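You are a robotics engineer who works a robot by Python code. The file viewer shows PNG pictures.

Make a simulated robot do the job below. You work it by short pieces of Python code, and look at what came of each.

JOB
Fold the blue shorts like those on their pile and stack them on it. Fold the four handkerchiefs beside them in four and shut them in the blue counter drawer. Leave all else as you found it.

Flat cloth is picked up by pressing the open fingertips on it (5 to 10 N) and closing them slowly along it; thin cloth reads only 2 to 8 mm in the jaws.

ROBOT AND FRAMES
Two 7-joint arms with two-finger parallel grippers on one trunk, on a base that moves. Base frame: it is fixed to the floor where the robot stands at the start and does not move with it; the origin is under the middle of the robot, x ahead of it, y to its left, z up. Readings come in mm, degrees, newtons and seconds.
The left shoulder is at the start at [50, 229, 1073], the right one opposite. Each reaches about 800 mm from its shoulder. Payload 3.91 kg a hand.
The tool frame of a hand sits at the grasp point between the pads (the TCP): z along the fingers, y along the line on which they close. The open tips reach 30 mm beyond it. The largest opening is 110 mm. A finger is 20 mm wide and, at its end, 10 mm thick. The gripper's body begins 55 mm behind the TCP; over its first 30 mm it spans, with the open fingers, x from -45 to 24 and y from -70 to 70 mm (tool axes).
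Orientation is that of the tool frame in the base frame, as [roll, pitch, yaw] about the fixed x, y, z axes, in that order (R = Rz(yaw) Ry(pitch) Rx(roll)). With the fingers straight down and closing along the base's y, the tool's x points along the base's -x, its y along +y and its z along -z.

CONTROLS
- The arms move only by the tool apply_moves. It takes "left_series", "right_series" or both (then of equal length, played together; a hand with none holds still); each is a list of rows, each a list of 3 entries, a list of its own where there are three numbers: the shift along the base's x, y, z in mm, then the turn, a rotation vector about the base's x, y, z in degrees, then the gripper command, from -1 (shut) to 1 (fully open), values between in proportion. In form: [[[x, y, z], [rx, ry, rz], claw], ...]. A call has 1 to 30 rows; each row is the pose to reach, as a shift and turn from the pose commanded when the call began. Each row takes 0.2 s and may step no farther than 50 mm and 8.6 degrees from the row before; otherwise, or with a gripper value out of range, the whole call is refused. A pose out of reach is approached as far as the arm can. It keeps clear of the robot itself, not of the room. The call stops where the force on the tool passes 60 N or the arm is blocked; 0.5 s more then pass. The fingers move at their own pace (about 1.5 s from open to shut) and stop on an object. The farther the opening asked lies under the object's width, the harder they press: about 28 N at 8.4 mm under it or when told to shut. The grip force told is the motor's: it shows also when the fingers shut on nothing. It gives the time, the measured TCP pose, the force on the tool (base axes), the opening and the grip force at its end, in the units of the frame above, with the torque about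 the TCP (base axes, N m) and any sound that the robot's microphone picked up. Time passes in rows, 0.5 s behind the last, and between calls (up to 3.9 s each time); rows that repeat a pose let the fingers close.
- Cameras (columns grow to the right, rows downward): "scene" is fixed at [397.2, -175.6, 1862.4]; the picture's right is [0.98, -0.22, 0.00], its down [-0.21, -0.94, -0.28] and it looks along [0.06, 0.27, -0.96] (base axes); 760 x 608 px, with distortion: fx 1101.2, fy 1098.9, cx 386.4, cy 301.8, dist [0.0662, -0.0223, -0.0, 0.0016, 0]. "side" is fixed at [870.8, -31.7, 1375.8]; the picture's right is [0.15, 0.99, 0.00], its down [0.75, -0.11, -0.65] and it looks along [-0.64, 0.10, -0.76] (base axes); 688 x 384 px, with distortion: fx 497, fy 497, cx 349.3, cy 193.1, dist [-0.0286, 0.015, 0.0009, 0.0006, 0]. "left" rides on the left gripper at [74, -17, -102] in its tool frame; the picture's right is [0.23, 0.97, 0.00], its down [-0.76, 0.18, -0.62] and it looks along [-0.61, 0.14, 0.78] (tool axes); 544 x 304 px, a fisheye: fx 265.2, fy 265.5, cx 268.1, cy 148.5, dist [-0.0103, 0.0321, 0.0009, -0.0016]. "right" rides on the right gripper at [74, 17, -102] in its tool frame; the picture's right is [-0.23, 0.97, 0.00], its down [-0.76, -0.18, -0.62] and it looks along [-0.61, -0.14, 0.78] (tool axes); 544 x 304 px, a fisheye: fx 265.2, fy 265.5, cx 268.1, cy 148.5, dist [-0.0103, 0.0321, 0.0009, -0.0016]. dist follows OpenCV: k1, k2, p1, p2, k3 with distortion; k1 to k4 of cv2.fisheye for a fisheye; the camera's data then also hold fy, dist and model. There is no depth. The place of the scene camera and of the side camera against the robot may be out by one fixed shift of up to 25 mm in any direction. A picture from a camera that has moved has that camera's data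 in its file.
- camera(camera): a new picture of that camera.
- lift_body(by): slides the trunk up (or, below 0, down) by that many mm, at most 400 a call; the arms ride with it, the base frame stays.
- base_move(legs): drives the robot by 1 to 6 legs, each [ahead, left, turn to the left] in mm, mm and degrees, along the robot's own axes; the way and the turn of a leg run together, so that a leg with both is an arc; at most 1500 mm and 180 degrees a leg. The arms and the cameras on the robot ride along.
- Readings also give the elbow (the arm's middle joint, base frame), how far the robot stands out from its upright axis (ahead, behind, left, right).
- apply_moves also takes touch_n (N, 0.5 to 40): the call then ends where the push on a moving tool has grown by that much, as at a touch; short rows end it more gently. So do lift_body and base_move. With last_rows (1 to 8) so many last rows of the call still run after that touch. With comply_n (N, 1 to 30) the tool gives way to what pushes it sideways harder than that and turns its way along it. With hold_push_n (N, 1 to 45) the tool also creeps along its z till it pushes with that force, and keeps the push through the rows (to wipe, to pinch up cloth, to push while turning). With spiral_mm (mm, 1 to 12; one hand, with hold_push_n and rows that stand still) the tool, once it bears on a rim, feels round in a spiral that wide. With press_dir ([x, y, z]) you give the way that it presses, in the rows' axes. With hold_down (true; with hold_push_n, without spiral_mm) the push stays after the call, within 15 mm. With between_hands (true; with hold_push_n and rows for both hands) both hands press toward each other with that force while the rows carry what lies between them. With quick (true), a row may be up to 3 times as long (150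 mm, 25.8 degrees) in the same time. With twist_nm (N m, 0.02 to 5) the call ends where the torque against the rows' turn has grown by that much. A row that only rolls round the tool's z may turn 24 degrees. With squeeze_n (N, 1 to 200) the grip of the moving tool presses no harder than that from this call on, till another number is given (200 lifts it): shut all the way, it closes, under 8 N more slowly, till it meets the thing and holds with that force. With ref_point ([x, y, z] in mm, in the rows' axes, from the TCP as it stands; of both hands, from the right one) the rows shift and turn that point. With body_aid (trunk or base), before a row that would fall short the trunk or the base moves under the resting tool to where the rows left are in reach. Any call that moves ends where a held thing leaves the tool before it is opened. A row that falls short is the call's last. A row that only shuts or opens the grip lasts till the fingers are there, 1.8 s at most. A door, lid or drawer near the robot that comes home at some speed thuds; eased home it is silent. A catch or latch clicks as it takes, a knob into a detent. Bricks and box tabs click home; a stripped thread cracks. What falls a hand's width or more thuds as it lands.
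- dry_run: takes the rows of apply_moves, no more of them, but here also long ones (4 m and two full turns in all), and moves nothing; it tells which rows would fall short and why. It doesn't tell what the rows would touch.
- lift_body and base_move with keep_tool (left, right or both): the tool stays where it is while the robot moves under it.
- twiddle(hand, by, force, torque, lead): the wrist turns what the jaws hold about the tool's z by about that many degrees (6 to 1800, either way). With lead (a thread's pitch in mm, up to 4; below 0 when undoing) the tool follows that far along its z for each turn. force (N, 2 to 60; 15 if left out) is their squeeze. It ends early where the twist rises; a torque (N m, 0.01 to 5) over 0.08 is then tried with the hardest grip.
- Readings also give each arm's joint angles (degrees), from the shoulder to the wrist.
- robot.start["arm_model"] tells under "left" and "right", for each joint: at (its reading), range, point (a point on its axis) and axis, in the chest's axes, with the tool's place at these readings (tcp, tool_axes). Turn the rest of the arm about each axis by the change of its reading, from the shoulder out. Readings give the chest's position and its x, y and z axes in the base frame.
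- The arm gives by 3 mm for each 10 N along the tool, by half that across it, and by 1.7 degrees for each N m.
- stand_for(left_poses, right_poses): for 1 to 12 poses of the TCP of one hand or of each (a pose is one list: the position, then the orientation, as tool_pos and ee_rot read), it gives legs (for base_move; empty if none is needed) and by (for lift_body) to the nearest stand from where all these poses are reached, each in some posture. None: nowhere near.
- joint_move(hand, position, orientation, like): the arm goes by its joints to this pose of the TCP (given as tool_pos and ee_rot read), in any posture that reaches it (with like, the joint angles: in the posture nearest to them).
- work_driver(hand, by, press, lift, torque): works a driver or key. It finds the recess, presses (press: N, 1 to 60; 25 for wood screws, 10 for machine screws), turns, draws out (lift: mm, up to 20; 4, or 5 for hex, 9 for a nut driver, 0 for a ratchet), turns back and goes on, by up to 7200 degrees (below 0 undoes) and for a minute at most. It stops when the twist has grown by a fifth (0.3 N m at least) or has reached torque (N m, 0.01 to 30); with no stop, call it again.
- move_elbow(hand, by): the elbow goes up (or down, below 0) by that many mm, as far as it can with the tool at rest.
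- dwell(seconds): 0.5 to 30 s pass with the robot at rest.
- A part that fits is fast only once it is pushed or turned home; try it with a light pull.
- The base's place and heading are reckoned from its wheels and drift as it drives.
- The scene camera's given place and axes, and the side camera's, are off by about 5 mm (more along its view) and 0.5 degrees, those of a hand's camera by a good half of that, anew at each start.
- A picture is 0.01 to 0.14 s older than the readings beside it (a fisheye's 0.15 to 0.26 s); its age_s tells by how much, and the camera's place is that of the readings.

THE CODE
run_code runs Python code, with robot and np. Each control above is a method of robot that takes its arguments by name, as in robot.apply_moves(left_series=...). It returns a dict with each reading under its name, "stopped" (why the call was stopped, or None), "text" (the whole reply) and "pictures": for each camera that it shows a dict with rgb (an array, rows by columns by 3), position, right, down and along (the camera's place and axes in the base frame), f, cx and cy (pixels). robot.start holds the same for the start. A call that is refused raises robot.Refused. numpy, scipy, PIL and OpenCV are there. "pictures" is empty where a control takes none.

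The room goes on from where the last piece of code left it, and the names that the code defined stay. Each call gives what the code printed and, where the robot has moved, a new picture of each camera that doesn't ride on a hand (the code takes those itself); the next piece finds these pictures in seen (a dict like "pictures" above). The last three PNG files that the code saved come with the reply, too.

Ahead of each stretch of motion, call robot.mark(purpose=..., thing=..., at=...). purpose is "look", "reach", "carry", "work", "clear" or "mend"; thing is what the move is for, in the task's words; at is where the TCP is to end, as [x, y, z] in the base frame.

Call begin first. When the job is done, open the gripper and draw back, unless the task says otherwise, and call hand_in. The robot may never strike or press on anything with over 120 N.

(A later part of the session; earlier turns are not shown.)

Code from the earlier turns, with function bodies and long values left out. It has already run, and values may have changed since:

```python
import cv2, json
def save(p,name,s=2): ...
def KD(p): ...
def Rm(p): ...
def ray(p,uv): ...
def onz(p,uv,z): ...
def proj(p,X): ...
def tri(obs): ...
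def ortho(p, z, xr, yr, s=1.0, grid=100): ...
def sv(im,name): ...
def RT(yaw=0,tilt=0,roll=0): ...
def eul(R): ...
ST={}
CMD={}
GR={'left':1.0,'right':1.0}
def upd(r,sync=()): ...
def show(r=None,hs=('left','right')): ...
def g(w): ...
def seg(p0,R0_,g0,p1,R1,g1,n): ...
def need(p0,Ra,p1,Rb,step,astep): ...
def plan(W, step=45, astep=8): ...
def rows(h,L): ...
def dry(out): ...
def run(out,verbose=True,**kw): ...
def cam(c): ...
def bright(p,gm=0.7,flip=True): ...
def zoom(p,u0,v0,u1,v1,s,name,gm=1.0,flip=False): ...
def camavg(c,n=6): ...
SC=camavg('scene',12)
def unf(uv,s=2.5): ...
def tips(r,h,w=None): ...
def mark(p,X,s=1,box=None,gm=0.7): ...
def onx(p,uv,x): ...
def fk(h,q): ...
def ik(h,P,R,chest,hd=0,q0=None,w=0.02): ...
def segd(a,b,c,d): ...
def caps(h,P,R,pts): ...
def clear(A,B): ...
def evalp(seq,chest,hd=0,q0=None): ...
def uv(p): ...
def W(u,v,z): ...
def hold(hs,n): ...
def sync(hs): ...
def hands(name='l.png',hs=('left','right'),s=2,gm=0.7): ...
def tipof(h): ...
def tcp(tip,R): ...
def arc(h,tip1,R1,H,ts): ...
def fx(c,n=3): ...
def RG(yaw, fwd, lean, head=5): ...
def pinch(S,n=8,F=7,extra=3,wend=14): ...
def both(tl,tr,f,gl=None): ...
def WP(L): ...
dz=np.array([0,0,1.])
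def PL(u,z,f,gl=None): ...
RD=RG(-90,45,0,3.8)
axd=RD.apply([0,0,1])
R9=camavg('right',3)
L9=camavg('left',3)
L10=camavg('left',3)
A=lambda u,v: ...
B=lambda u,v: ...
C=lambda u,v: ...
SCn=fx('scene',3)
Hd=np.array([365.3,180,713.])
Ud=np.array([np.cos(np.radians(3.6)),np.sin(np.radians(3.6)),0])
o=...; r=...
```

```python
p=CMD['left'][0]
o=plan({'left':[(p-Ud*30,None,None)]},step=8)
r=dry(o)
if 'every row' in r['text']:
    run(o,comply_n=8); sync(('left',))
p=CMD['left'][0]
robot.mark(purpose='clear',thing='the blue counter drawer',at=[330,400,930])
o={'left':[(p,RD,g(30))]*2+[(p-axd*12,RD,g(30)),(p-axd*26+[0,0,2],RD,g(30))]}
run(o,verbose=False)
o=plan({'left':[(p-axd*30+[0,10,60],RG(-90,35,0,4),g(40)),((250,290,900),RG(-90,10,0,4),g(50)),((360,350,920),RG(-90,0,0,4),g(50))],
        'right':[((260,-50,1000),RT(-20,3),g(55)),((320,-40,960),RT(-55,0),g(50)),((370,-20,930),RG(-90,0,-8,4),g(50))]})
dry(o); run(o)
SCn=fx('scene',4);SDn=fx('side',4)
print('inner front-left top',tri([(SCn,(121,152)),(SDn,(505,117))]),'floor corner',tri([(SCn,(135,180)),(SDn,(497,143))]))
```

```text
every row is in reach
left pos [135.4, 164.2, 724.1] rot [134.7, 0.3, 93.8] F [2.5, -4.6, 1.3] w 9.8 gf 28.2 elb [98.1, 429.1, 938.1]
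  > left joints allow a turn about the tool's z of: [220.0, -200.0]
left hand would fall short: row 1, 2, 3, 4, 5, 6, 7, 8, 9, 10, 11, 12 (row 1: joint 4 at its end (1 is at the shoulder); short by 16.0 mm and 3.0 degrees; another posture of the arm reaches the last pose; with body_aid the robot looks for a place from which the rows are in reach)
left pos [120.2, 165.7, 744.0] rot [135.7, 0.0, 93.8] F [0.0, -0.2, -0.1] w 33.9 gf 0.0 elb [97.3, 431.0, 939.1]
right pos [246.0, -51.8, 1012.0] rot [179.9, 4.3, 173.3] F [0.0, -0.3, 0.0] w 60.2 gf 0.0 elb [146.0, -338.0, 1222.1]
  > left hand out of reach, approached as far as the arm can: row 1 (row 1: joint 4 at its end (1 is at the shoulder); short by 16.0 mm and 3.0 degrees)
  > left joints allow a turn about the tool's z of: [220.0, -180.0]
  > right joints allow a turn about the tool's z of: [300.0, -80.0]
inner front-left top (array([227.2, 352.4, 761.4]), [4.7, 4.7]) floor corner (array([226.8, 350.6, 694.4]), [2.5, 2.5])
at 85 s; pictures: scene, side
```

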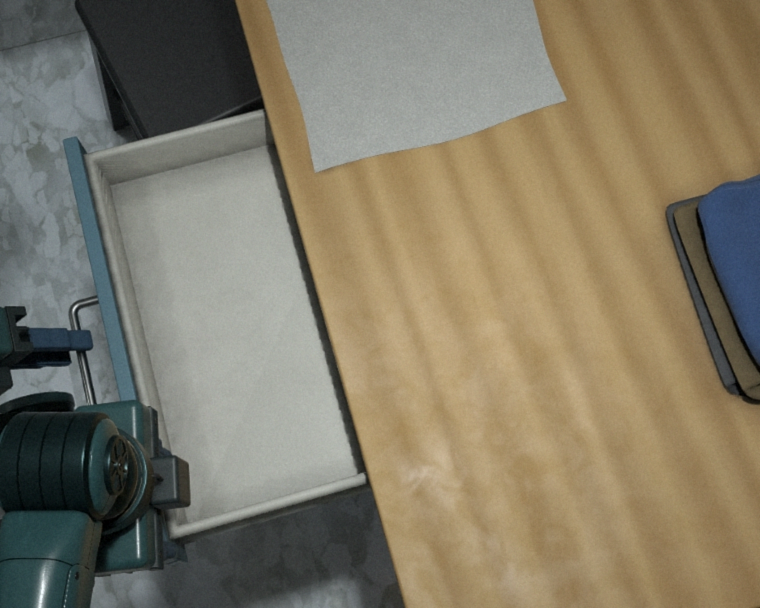

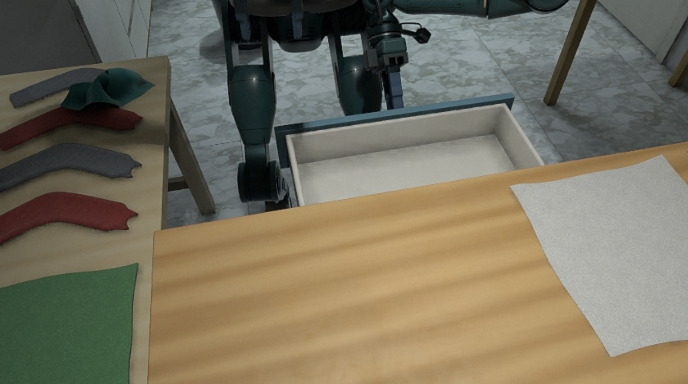

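```python
def run(out,verbose=True,**kw):
    n=len(next(iter(out.values())))
    k=int(np.ceil(n/30)); sz=int(np.ceil(n/k))
    for a in range(0,n,sz):
        r=robot.apply_moves(**{h+'_series':rows(h,out[h][a:a+sz]) for h in out},**kw)
        for h in out:
            p,R,gg=out[h][a:a+sz][-1]; CMD[h]=(p,R); GR[h]=gg
        upd(r)
        if r['stopped'] or 'out of reach' in r['text']:
            upd(r,tuple(out)); r['bad']=True
            for h in out:
                if GR[h]>-0.99: GR[h]=g(r[h+'_gripper_width'])
            verbose=True; break
    if verbose: show(r,tuple(out))
    return r
def ok(o):
    n=len(next(iter(o.values()))); idx=sorted(set(np.linspace(0,n-1,min(n,30)).round().astype(int)))
    t=robot.dry_run(**{h+'_series':rows(h,[o[h][i] for i in idx]) for h in o})['text']
    if 'every row' not in t: print('DRY:',t); return False
    return True
upd(dict(ST),('left','right')); GR['left']=g(34); GR['right']=g(60)
print(ST['left_joint angles'])
o=plan({'left':[((123,168,765),RG(-90,30,0,4),g(34)),((128,190,815),RG(-90,10,0,4),g(40)),((250,290,880),RG(-90,3,0,4),g(50)),((360,350,920),RG(-90,0,0,4),g(50))],
        'right':[((255,-50,1005),RT(-18,3),g(55)),((280,-45,990),RT(-38,0),g(55)),((320,-40,960),RT(-62,0),g(50)),((370,-20,930),RG(-90,0,-8,4),g(50))]})
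if ok(o): run(o)
```

```text
[58.5, 42.2, -123.6, 143.8, -8.0, -102.7, 25.8]
DRY: left hand would fall short: row 1, 2, 3, 4, 5, 6, 7, 8, 9, 10, 11, 12, 13 (row 1: joint 4 at its end (1 is at the shoulder); short by 11.0 mm and 7.0 degrees; another posture of the arm reaches the last pose; with body_aid the robot looks for a place from which the rows are in reach)
at 85 s; pictures: scene, side
```

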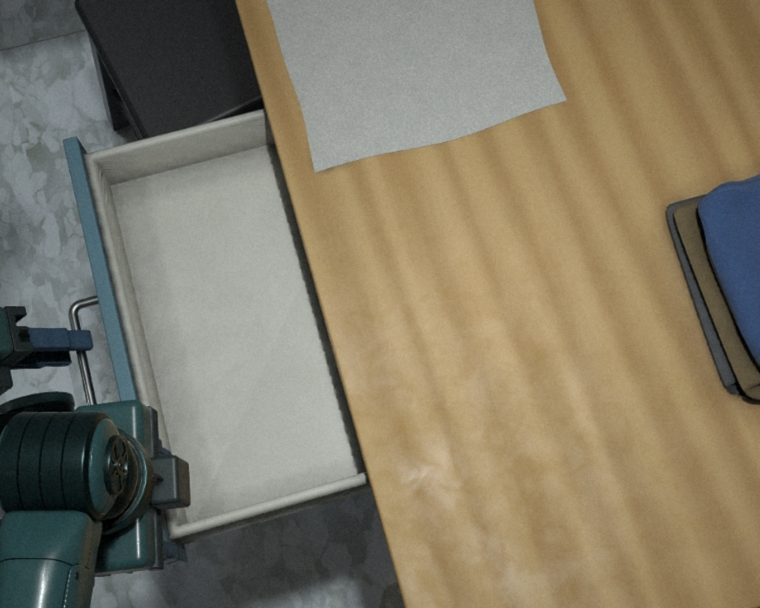

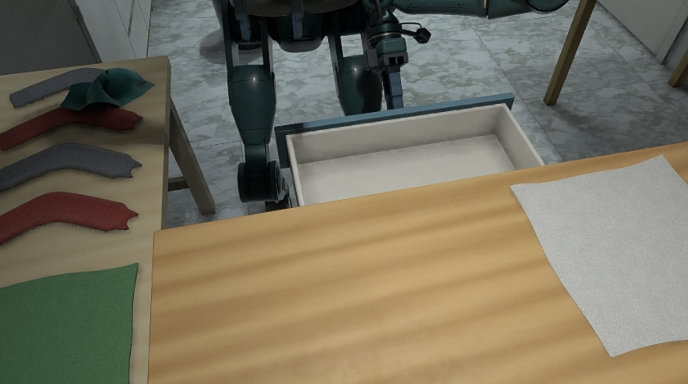

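```python
print(robot.dry_run(left_series=[[[0,0,0],[0,0,0],-0.4]])['text'])
r=robot.lift_body(by=60); upd(r,('left','right')); show(r); print(r['chest position'])
print(robot.dry_run(left_series=[[[0,0,0],[0,0,0],-0.4]])['text'])
o=plan({'left':[((165,170,815),RG(-90,35,0,4),g(34)),((260,260,860),RG(-90,10,0,4),g(45)),((360,350,920),RG(-90,0,0,4),g(50))],
        'right':[((265,-50,1050),RT(-18,3),g(55)),((320,-40,990),RT(-55,0),g(50)),((370,-20,930),RG(-90,0,-8,4),g(50))]})
if ok(o): run(o)
```

```text
every row is in reach
left pos [120.0, 165.0, 803.6] rot [135.7, 0.0, 93.8] F [-0.4, 0.0, 0.3] w 33.9 gf 0.0 elb [97.9, 430.1, 998.0]
right pos [246.3, -51.7, 1071.7] rot [179.9, 4.3, 173.4] F [-0.2, -0.3, 0.1] w 60.2 gf 0.1 elb [144.9, -338.0, 1282.9]
[-152.4, 5.9, 1134.0]
every row is in reach
left pos [359.9, 349.8, 921.4] rot [-179.9, 0.0, 94.0] F [-0.2, -0.1, 0.5] w 50.1 gf 0.0 elb [90.0, 478.1, 1143.9]
right pos [370.5, -20.0, 930.6] rot [-179.6, -7.9, 94.0] F [0.1, 0.1, 0.1] w 51.0 gf 0.0 elb [196.0, -273.9, 1202.0]
  > left joints allow a turn about the tool's z of: [110.0, -230.0]
  > right joints allow a turn about the tool's z of: [230.0, -130.0]
at 89 s; pictures: scene, side
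```

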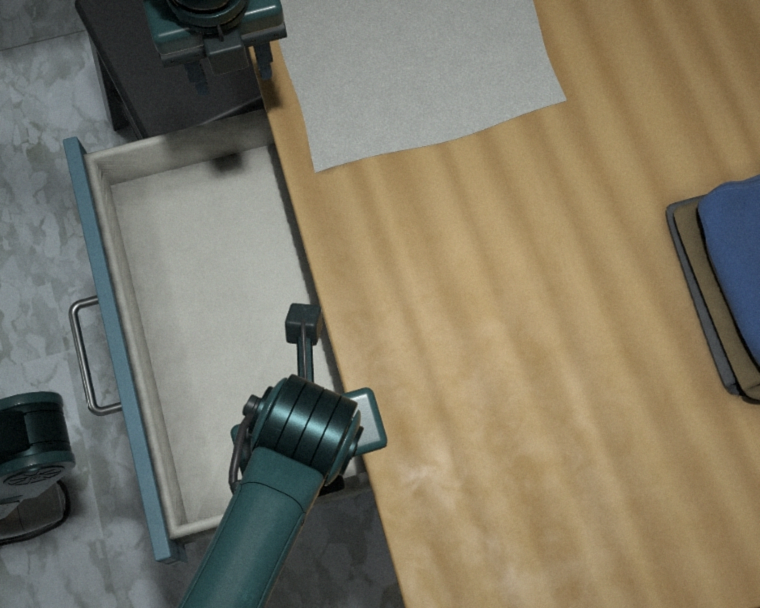

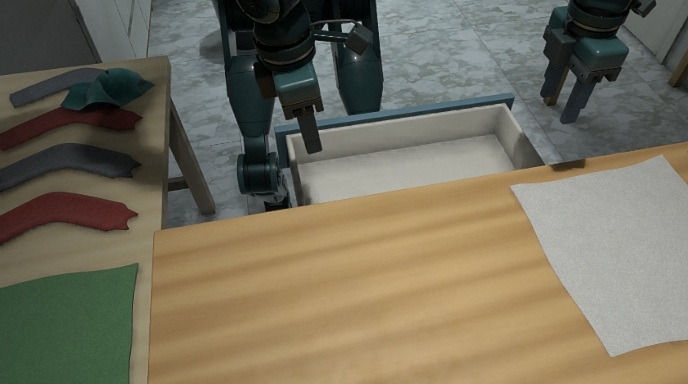

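```python
robot.mark(purpose='reach',thing='the white handkerchief',at=[535,520,835])
r=robot.base_move(legs=[[175,222,0]]); upd(r,('left','right')); show(r); print(r['robot x, y, heading'],r['chest position'])
H=hands()
SCn=fx('scene',4);SDn=fx('side',4)
box=((370,720),(240,600))
a=ortho(SCn,802,*box,1.7,50);b=ortho(SDn,802,*box,1.7,50);c=ortho(H['left'],798,*box,1.7,50)
sv(np.hstack([a,b,c]),'a.png')
```

```text
STOPPED stopped in leg 1: the robot was blocked (base on something outside, left, 0.04 m up); the commanded pose is now the measured one
left pos [530.9, 573.2, 921.1] rot [-179.9, 0.0, 93.9] F [-0.2, -0.1, -0.2] w 50.1 gf 0.0 elb [260.8, 701.9, 1144.0]
right pos [539.9, 202.8, 930.6] rot [-179.7, -7.8, 94.1] F [0.3, -0.3, 0.1] w 51.0 gf 0.0 elb [365.9, -51.0, 1202.9]
  > the trunk leant on something, up to 16 N
  > stops so far: 1
  > stopped in leg 1: the robot was blocked (base on something outside, left, 0.04 m up); the commanded pose is now the measured one
[20.3, 227.6, 0.1] [17.5, 230.2, 1133.2]
at 101 s; pictures: scene, side, l.png, a.png
```

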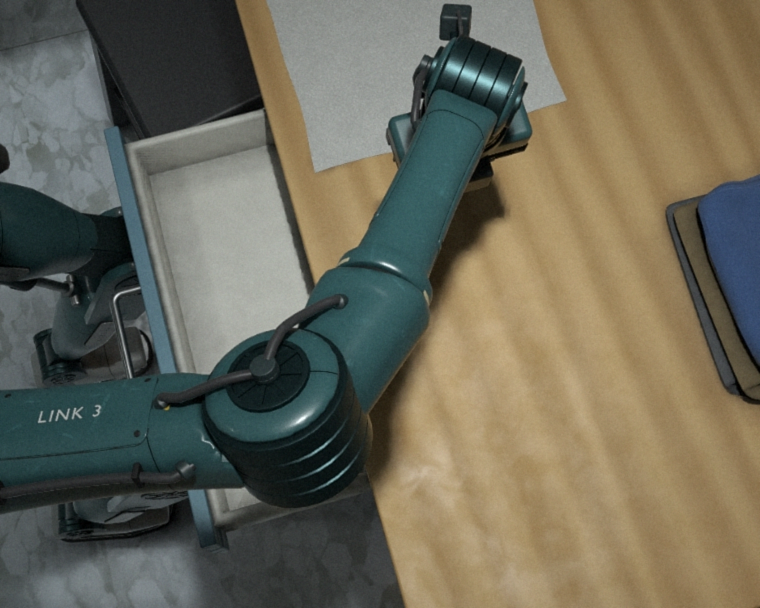

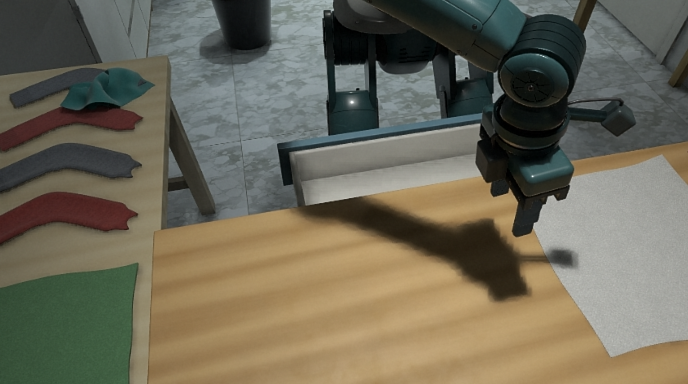

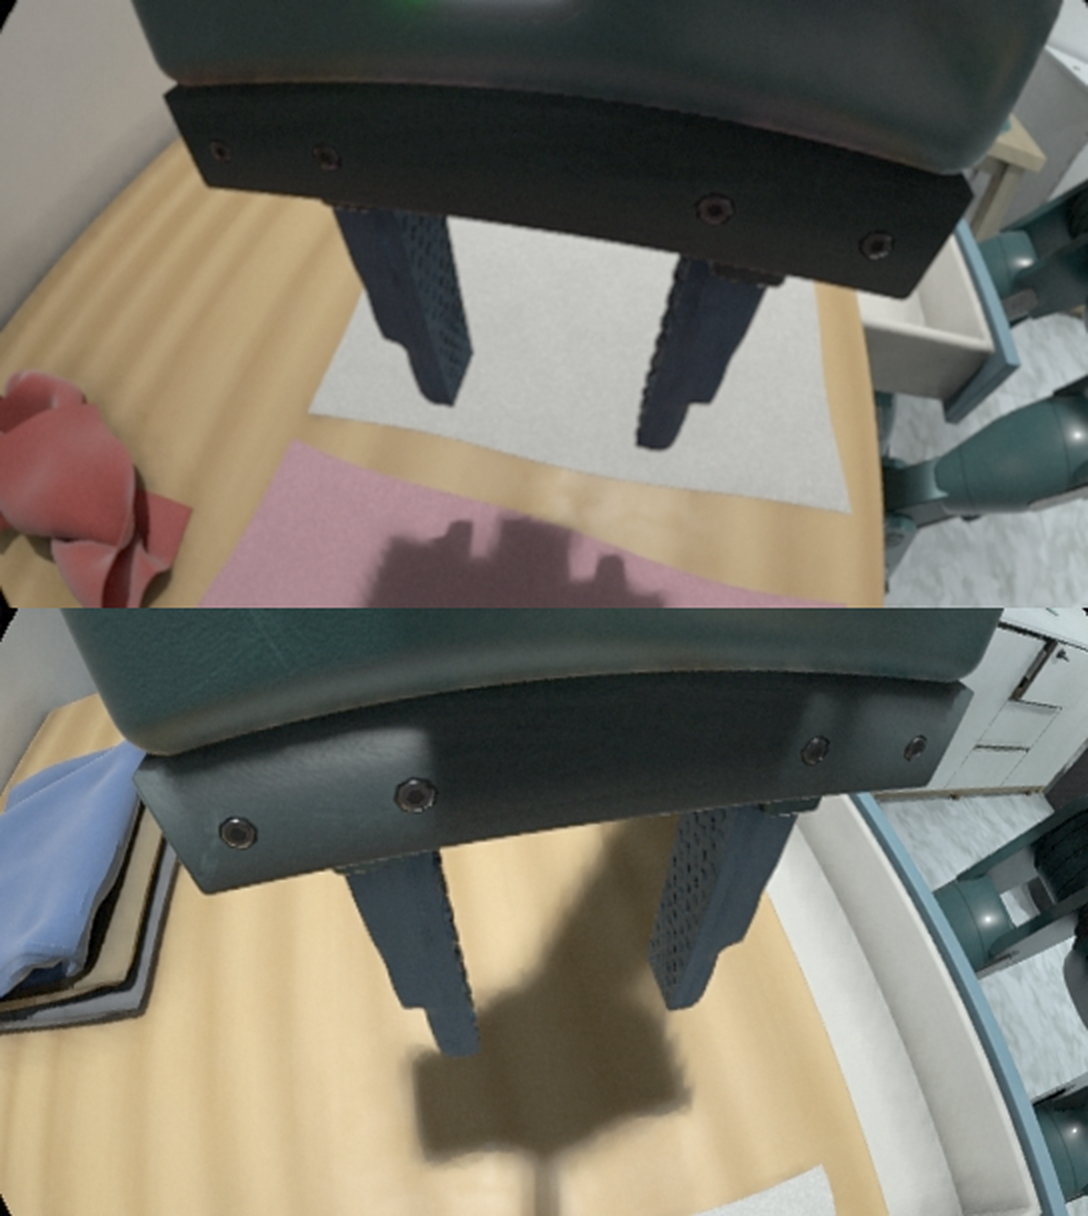

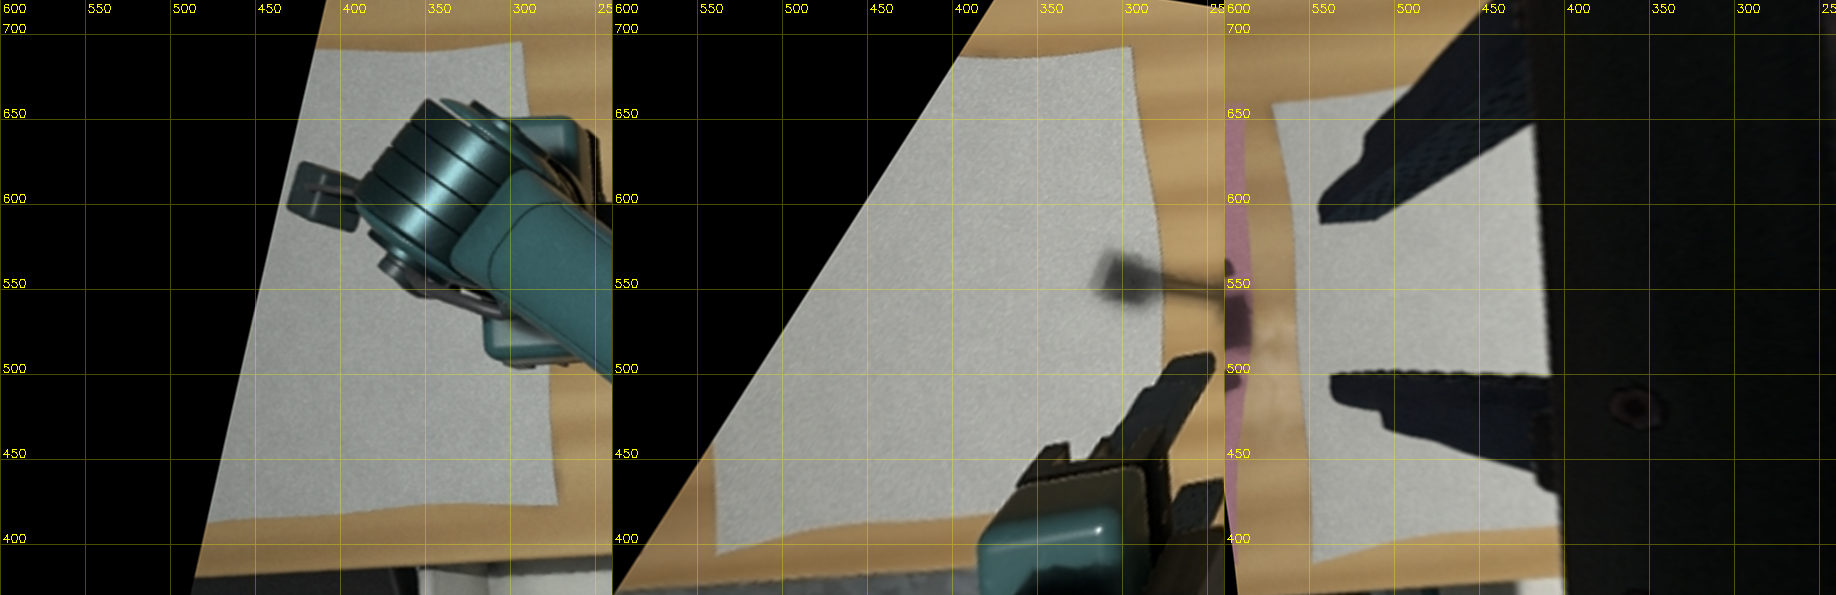

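```python
print('NR right cam',onz(H['right'],unf((822,1165-608),2),802),'scene',onz(SCn,(315,171),802))
print('left cam NL,FL',onz(H['left'],[unf((850,513),2),unf((309,412),2)],797),'side NL',onz(SDn,(662,155),801))
print('pink FR',onz(H['left'],[unf((294,441),2)],797),'red corner',onz(H['left'],[unf((192,510),2)],798))
d=np.abs(np.asarray(SCn['rgb']).astype(int)-np.asarray(SC['rgb']).astype(int))[0:135,60:260].mean(); print('stool region diff',d)
X=np.vstack([tips(ST,'right')])
a=mark(SDn,X,5,(480,170,580,260)); 
b=np.hstack([cv2.resize(bright(SC,0.6,False)[0:150,50:270],None,fx=3,fy=3),cv2.resize(bright(SCn,0.6,False)[0:150,50:270],None,fx=3,fy=3)])
sv(np.hstack([a,b]),'a.png')
```

```text
NR right cam [[413.1 277.  802. ]] scene [[424.  273.5 802. ]]
left cam NL,FL [[388.8 548.  797. ]
 [658.7 571.5 797. ]] side NL [[395.5 539.1 801. ]]
pink FR [[658.1 588.8 797. ]] red corner [[692.6 645.  798. ]]
stool region diff 8.847654320987655
at 101 s; pictures: a.png
```

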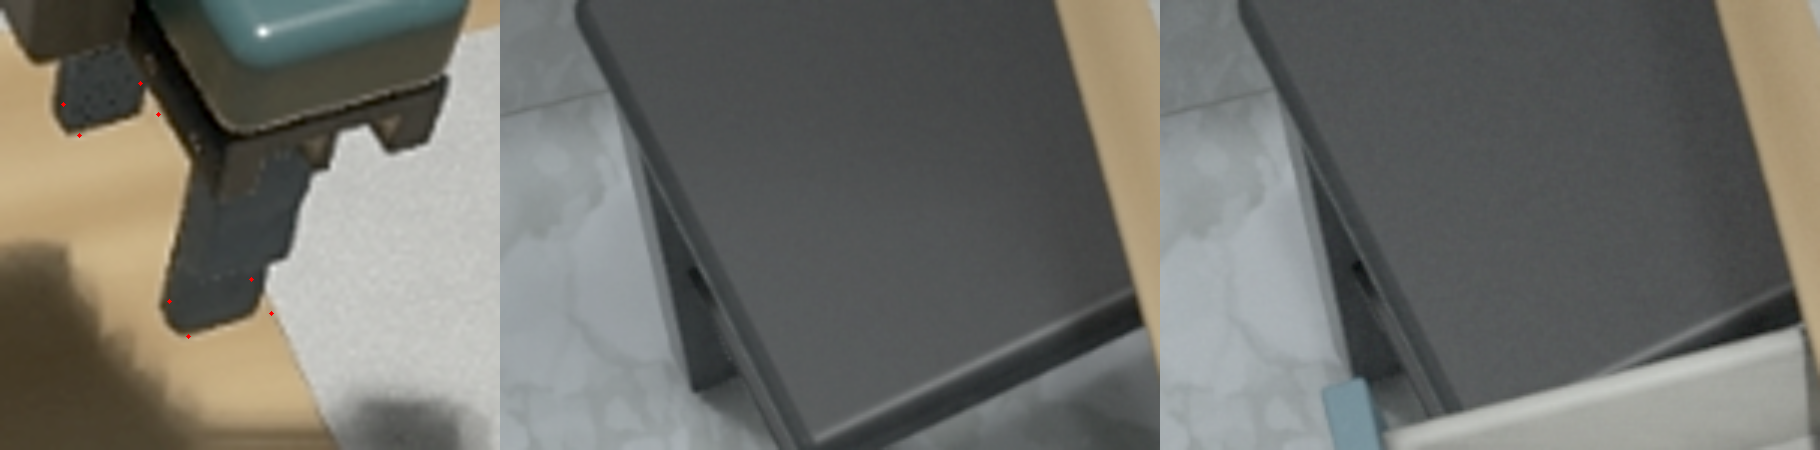

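```python
Rl=RG(-90,0,0,6);Rr=RG(-90,0,-14,6)
TL=np.array([531,526,797.]);TR=np.array([555,306,802.])
o=plan({'left':[(tcp(TL+[0,0,28],Rl),Rl,g(46))],'right':[(tcp(TR+[0,0,28],Rr),Rr,g(46))]},step=30)
if ok(o): run(o)
H=hands()
a=ortho(H['left'],797,(370,720),(440,620),2.5,50);b=ortho(H['right'],802,(370,720),(230,410),2.5,50); sv(np.hstack([a,b]),'a.png')
def span(p,z,c,d,test,L=200):
    s=np.arange(-L,L+1.);X=np.array(c)[None]+np.outer(s,d);X[:,2]=z;uv=proj(p,X).astype(np.float32)
    col=cv2.remap(np.asarray(p['rgb']).astype(np.uint8),uv[:,0][None],uv[:,1][None],cv2.INTER_LINEAR)[0].astype(float)
    m=test(col); i=np.where(m)[0]; return (s[i[0]],s[i[-1]]) if len(i) else None
```

```text
left pos [531.1, 525.9, 855.1] rot [-179.9, -0.1, 95.9] F [-0.2, -0.4, 0.1] w 47.3 gf 0.0 elb [284.1, 681.1, 1117.0]
right pos [556.5, 298.2, 859.4] rot [179.8, -13.9, 95.7] F [0.5, -0.2, -0.2] w 45.1 gf 0.0 elb [375.9, 32.0, 1132.0]
  > left joints allow a turn about the tool's z of: [120.0, -220.0]
  > right joints allow a turn about the tool's z of: [230.0, -120.0]
  > stops so far: 1
at 103 s; pictures: scene, side, l.png, a.png
```

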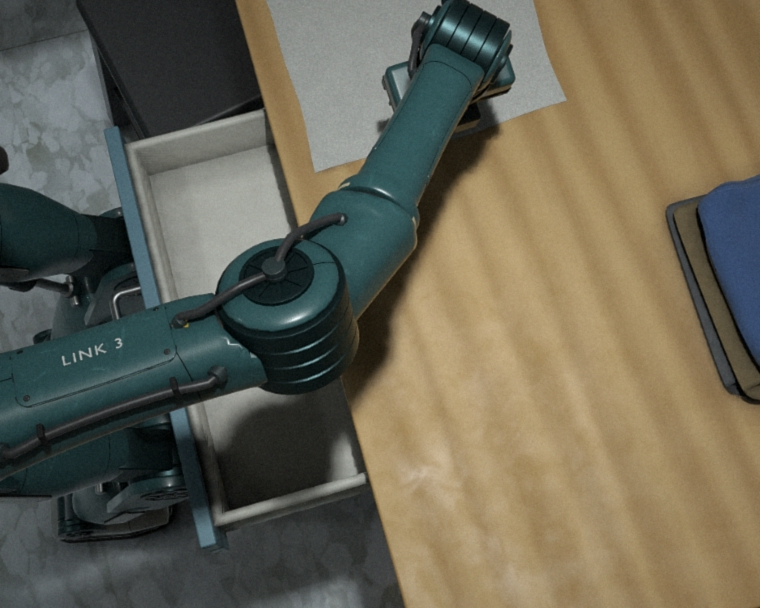

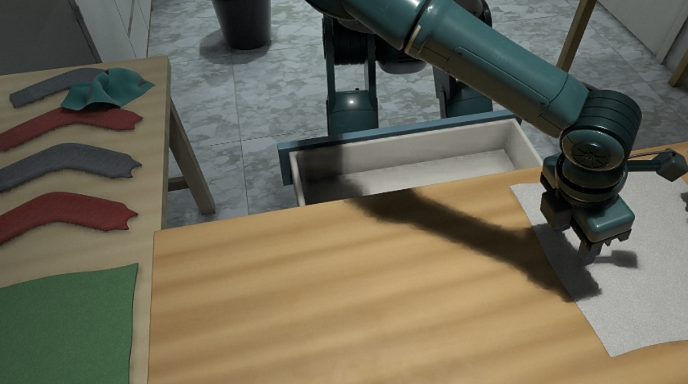

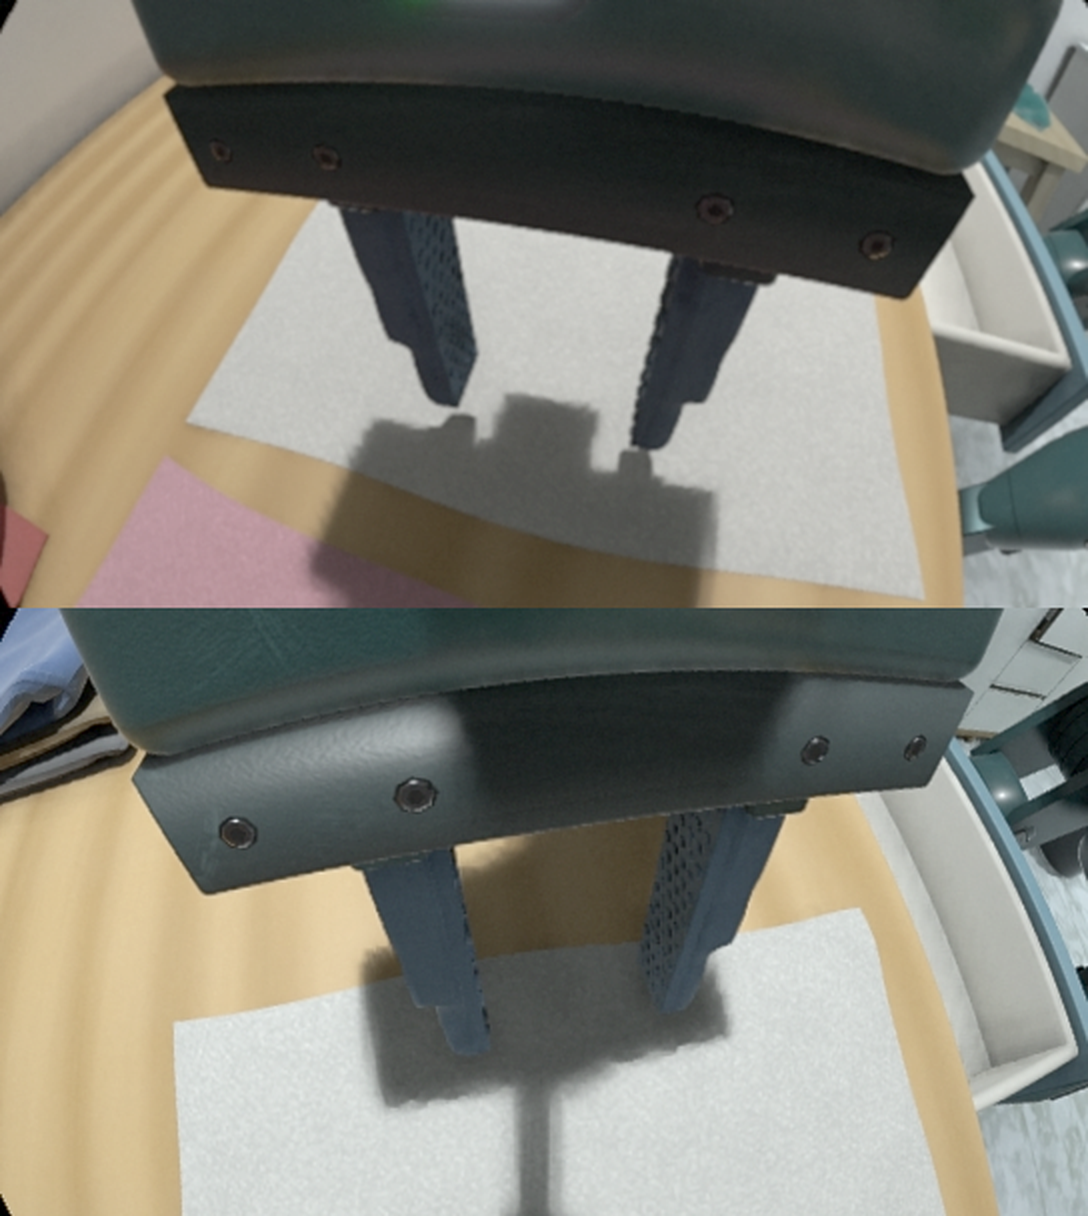

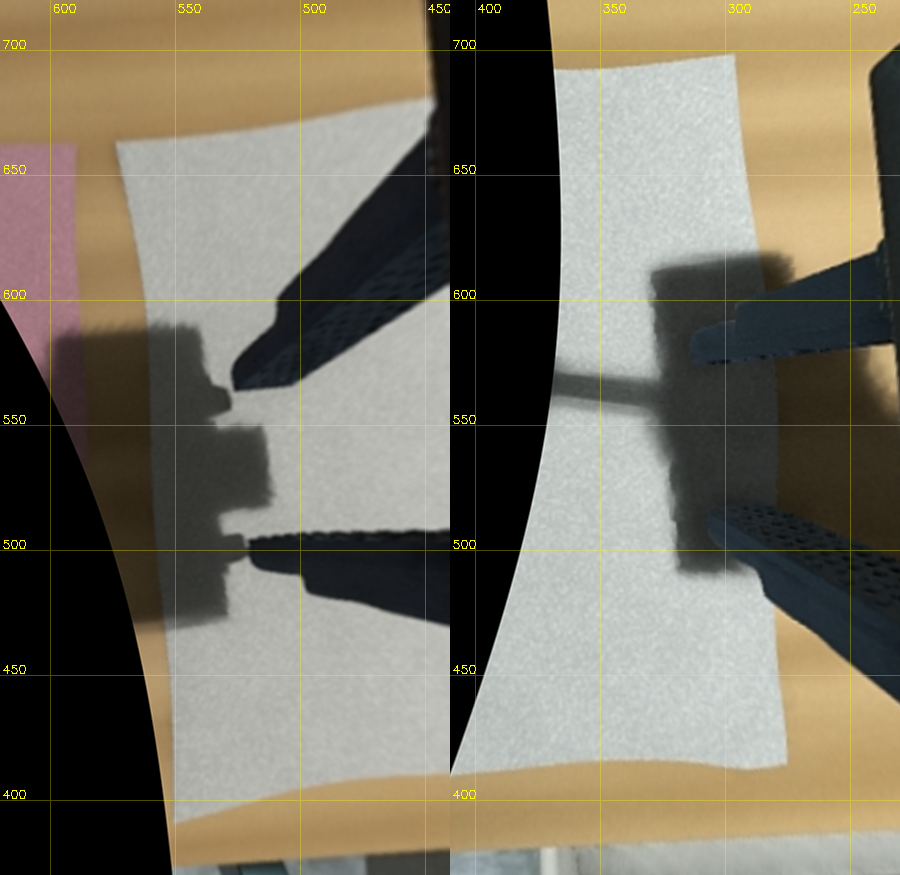

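```python
TL=np.array([530.5,533,797.]);TR=np.array([555,305,802.])
o=plan({'left':[(tcp(TL+[0,0,7],Rl),Rl,None)],'right':[(tcp(TR+[0,0,9],Rr),Rr,None)]},step=11)
run(o,verbose=False)
r=run(hold(('left','right'),5),hold_push_n=7,press_dir=[0,0,-1]); sync(('left','right'))
print(r['left_moment'],r['right_moment'])
robot.mark(purpose='work',thing='the white handkerchief',at=list(CMD['left'][0]))
pinch({'left':np.zeros(3),'right':np.zeros(3)},n=6,F=7,wend=12)
print(tipof('left'),tipof('right'))
H=hands()
```

```text
left pos [530.1, 532.3, 827.1] rot [-179.9, -0.3, 95.9] F [-1.0, 0.9, 8.0] w 44.5 gf 1.0 elb [284.1, 678.9, 1104.0]
right pos [556.4, 297.3, 835.2] rot [179.8, -14.0, 95.8] F [-0.5, -0.7, 7.2] w 45.1 gf 0.0 elb [374.9, 37.0, 1116.1]
  > left joints allow a turn about the tool's z of: [120.0, -220.0]
  > right joints allow a turn about the tool's z of: [230.0, -120.0]
  > stops so far: 1
[0.06, 0.14, -0.01] [0.02, 0.08, 0.01]
left pos [530.9, 531.9, 827.3] rot [179.6, -0.1, 96.0] F [0.0, 0.7, 8.5] w 3.1 gf 5.0 elb [284.1, 680.1, 1104.0]
right pos [556.7, 297.5, 835.2] rot [179.5, -14.1, 96.2] F [1.1, -0.4, 6.3] w 2.5 gf 3.5 elb [374.9, 36.0, 1116.1]
  > left joints allow a turn about the tool's z of: [120.0, -220.0]
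  > right joints allow a turn about the tool's z of: [230.0, -120.0]
  > stops so far: 1
[530.9   531.795 794.75 ] [555.77636828 304.77789866 804.20112821]
at 113 s; pictures: scene, side, l.png
```

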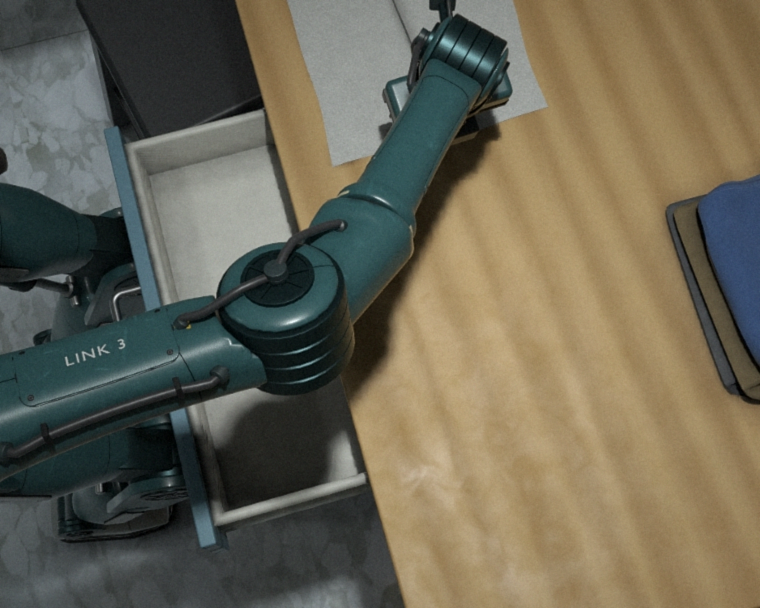

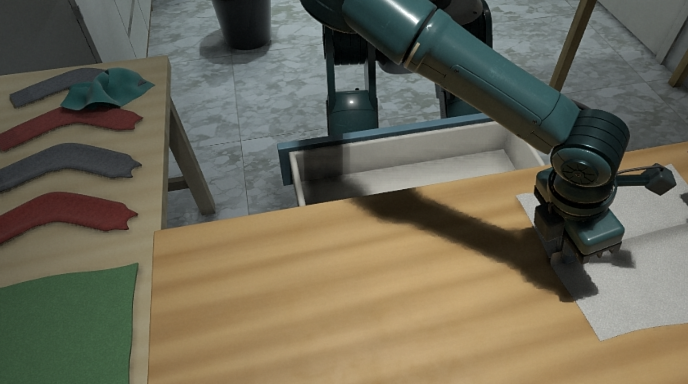

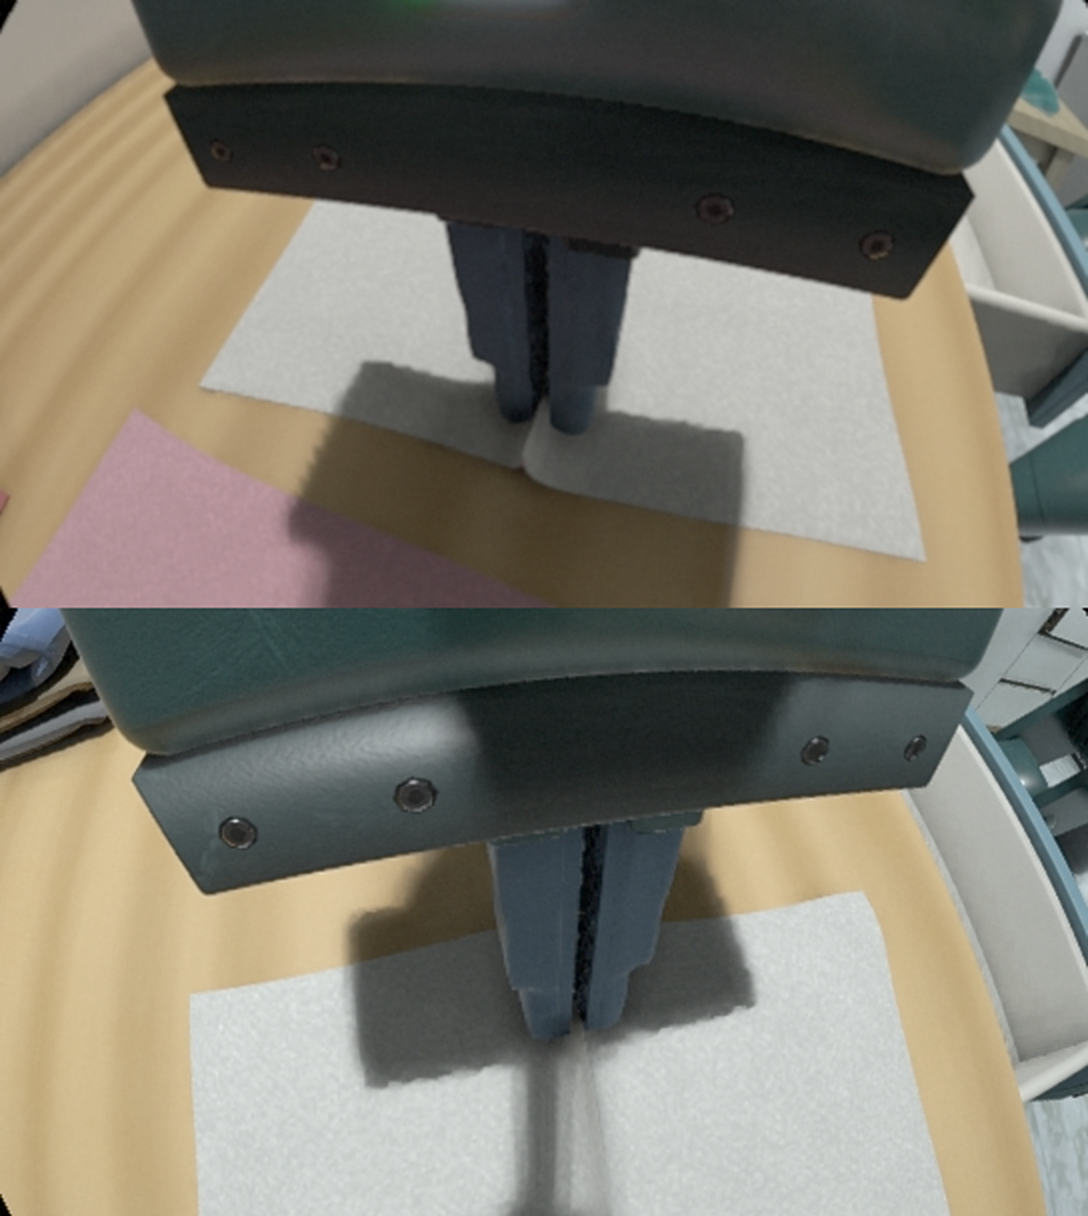

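```python
tl=tipof('left');tr=tipof('right')
def pose(tip,R,gl=None): return (tcp(tip,R),R,gl)
o=plan({'left':[pose(tl+dz*50,Rl),pose(tl+dz*165,Rl)],'right':[pose(tr+dz*50,Rr),pose(tr+dz*165,Rr)]},step=[17,25])
run(o)
H=hands()
```

```text
left pos [529.9, 532.4, 987.6] rot [179.9, 0.0, 96.2] F [-0.2, -1.1, -0.1] w 2.5 gf 3.6 elb [272.9, 689.0, 1162.9]
right pos [556.5, 297.3, 996.2] rot [179.8, -14.2, 96.3] F [0.1, 0.9, -0.5] w 2.5 gf 3.9 elb [369.1, 20.1, 1203.0]
  > left joints allow a turn about the tool's z of: [120.0, -220.0]
  > right joints allow a turn about the tool's z of: [230.0, -130.0]
  > stops so far: 1
at 116 s; pictures: scene, side, l.png
```

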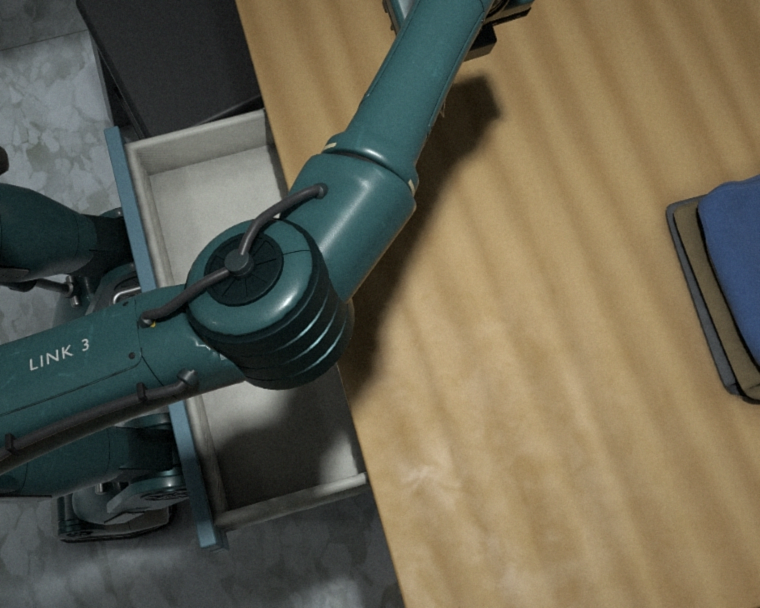

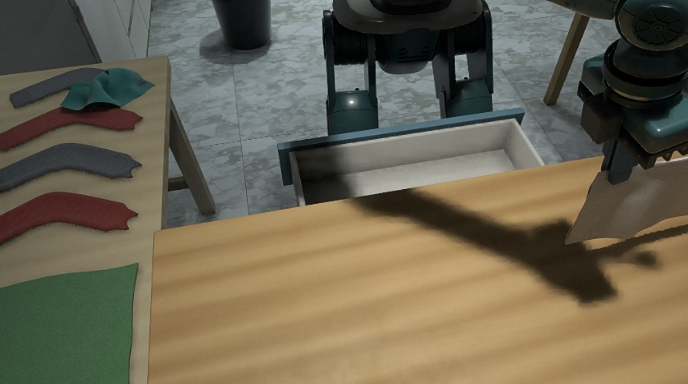

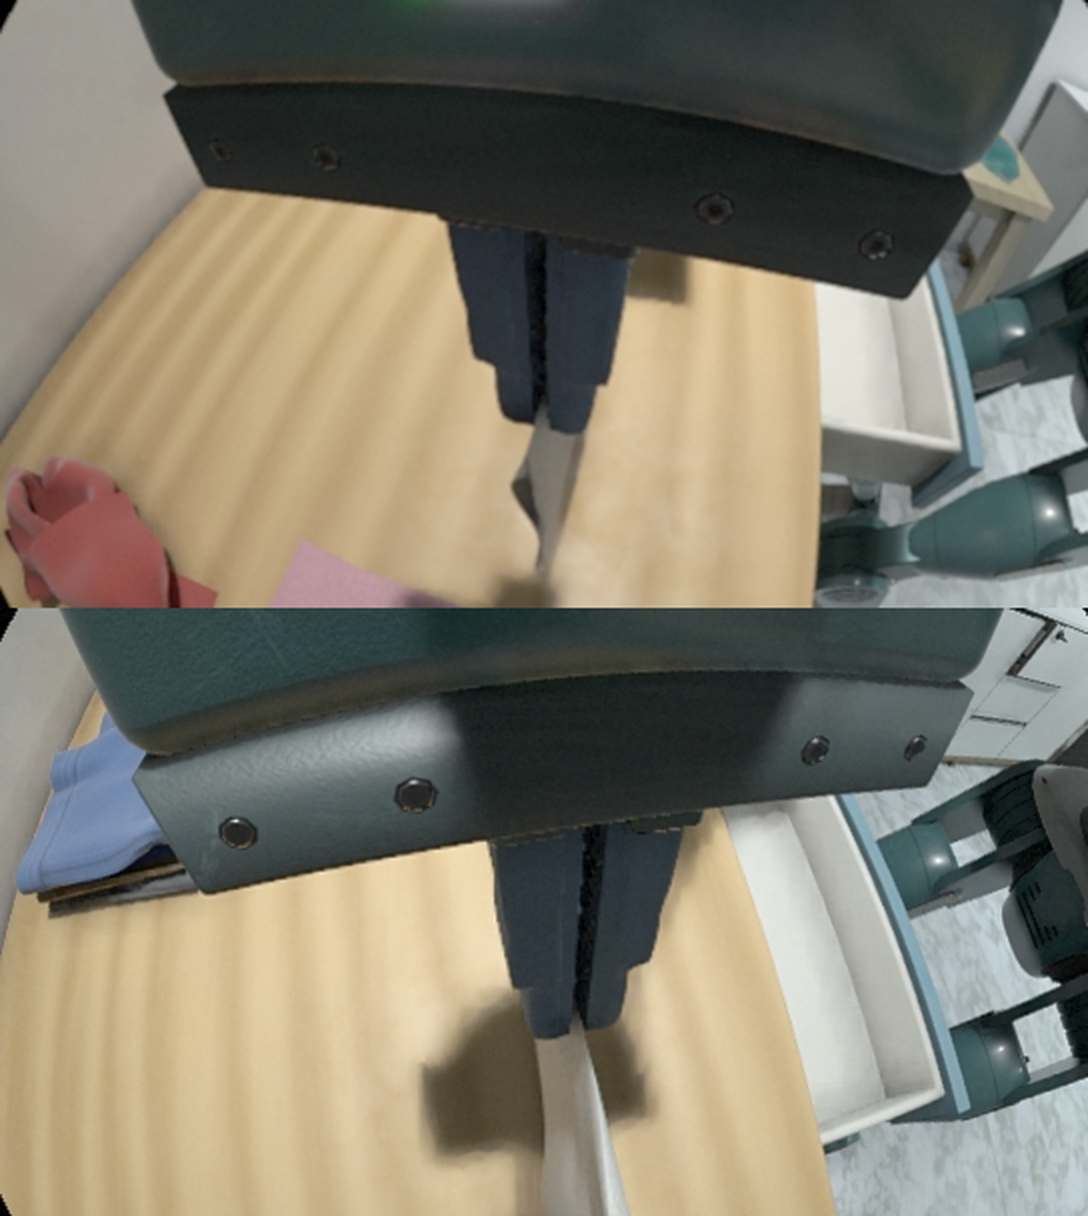

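```python
ZL,ZR=797.,803.
def lay2(cl,head,sp,lean=(0,-14),Lh=128,f=(30,38),over=18):
    # cl: final xy of the left tip; returns waypoint lists for both hands
    a=np.radians(head);u=np.array([np.cos(a),np.sin(a),0]);v=np.array([-u[1],u[0],0]);c=np.array([cl[0],cl[1],0.])
    prof=[(Lh+over+6,Lh+25,f[0]),(Lh+over-6,Lh-6,f[0]),(Lh*0.82,Lh*0.72,f[0]),(Lh*0.45,Lh*0.42,(f[0]+f[1])/2),(Lh*0.15,Lh*0.17,f[1]),(0,9,f[1])]
    return {'left':[pose(c+u*d+dz*(ZL+z),RG(-90,ff,lean[0],head)) for d,z,ff in prof],'right':[pose(c-v*sp+u*d+dz*(ZR+z),RG(-90,ff,lean[1],head)) for d,z,ff in prof]},u
def release(hs,u,w=20,back=36):
    o={}
    for h in hs:
        p,R=CMD[h]; up=R.apply([0,1,0]); up=up if up@u>0 else -up; q=p+up*(w-3)/2
        o[h]=[(p+up*(w-3)/4,R,g(w)),(q,R,g(w)),(q,R,g(w))]+[(q-u*back*k/3+dz*5*k,R,g(w)) for k in(1,2,3)]
    return o
sp=np.linalg.norm((tl-tr)[:2]); print(sp)
Wp,u=lay2((436,47),4.5,sp+1)
o=plan(Wp,step=[42,12,14,16,14,10])
if ok(o):
    robot.mark(purpose='work',thing='the white handkerchief',at=list(o['left'][-1][0]))
    run(o)
    H=hands()
```

```text
228.3760013611437
left pos [417.5, 45.8, 828.2] rot [141.7, 0.0, 94.5] F [0.9, -2.3, 2.2] w 2.5 gf 3.7 elb [338.0, 322.1, 1063.0]
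right pos [437.7, -190.6, 833.7] rot [140.9, -10.8, 103.5] F [1.2, -0.2, 1.1] w 2.5 gf 3.5 elb [71.1, -309.8, 1121.8]
  > left joints allow a turn about the tool's z of: [190.0, -150.0]
  > right joints allow a turn about the tool's z of: [260.0, -80.0]
  > stops so far: 1
at 122 s; pictures: scene, side, l.png
```

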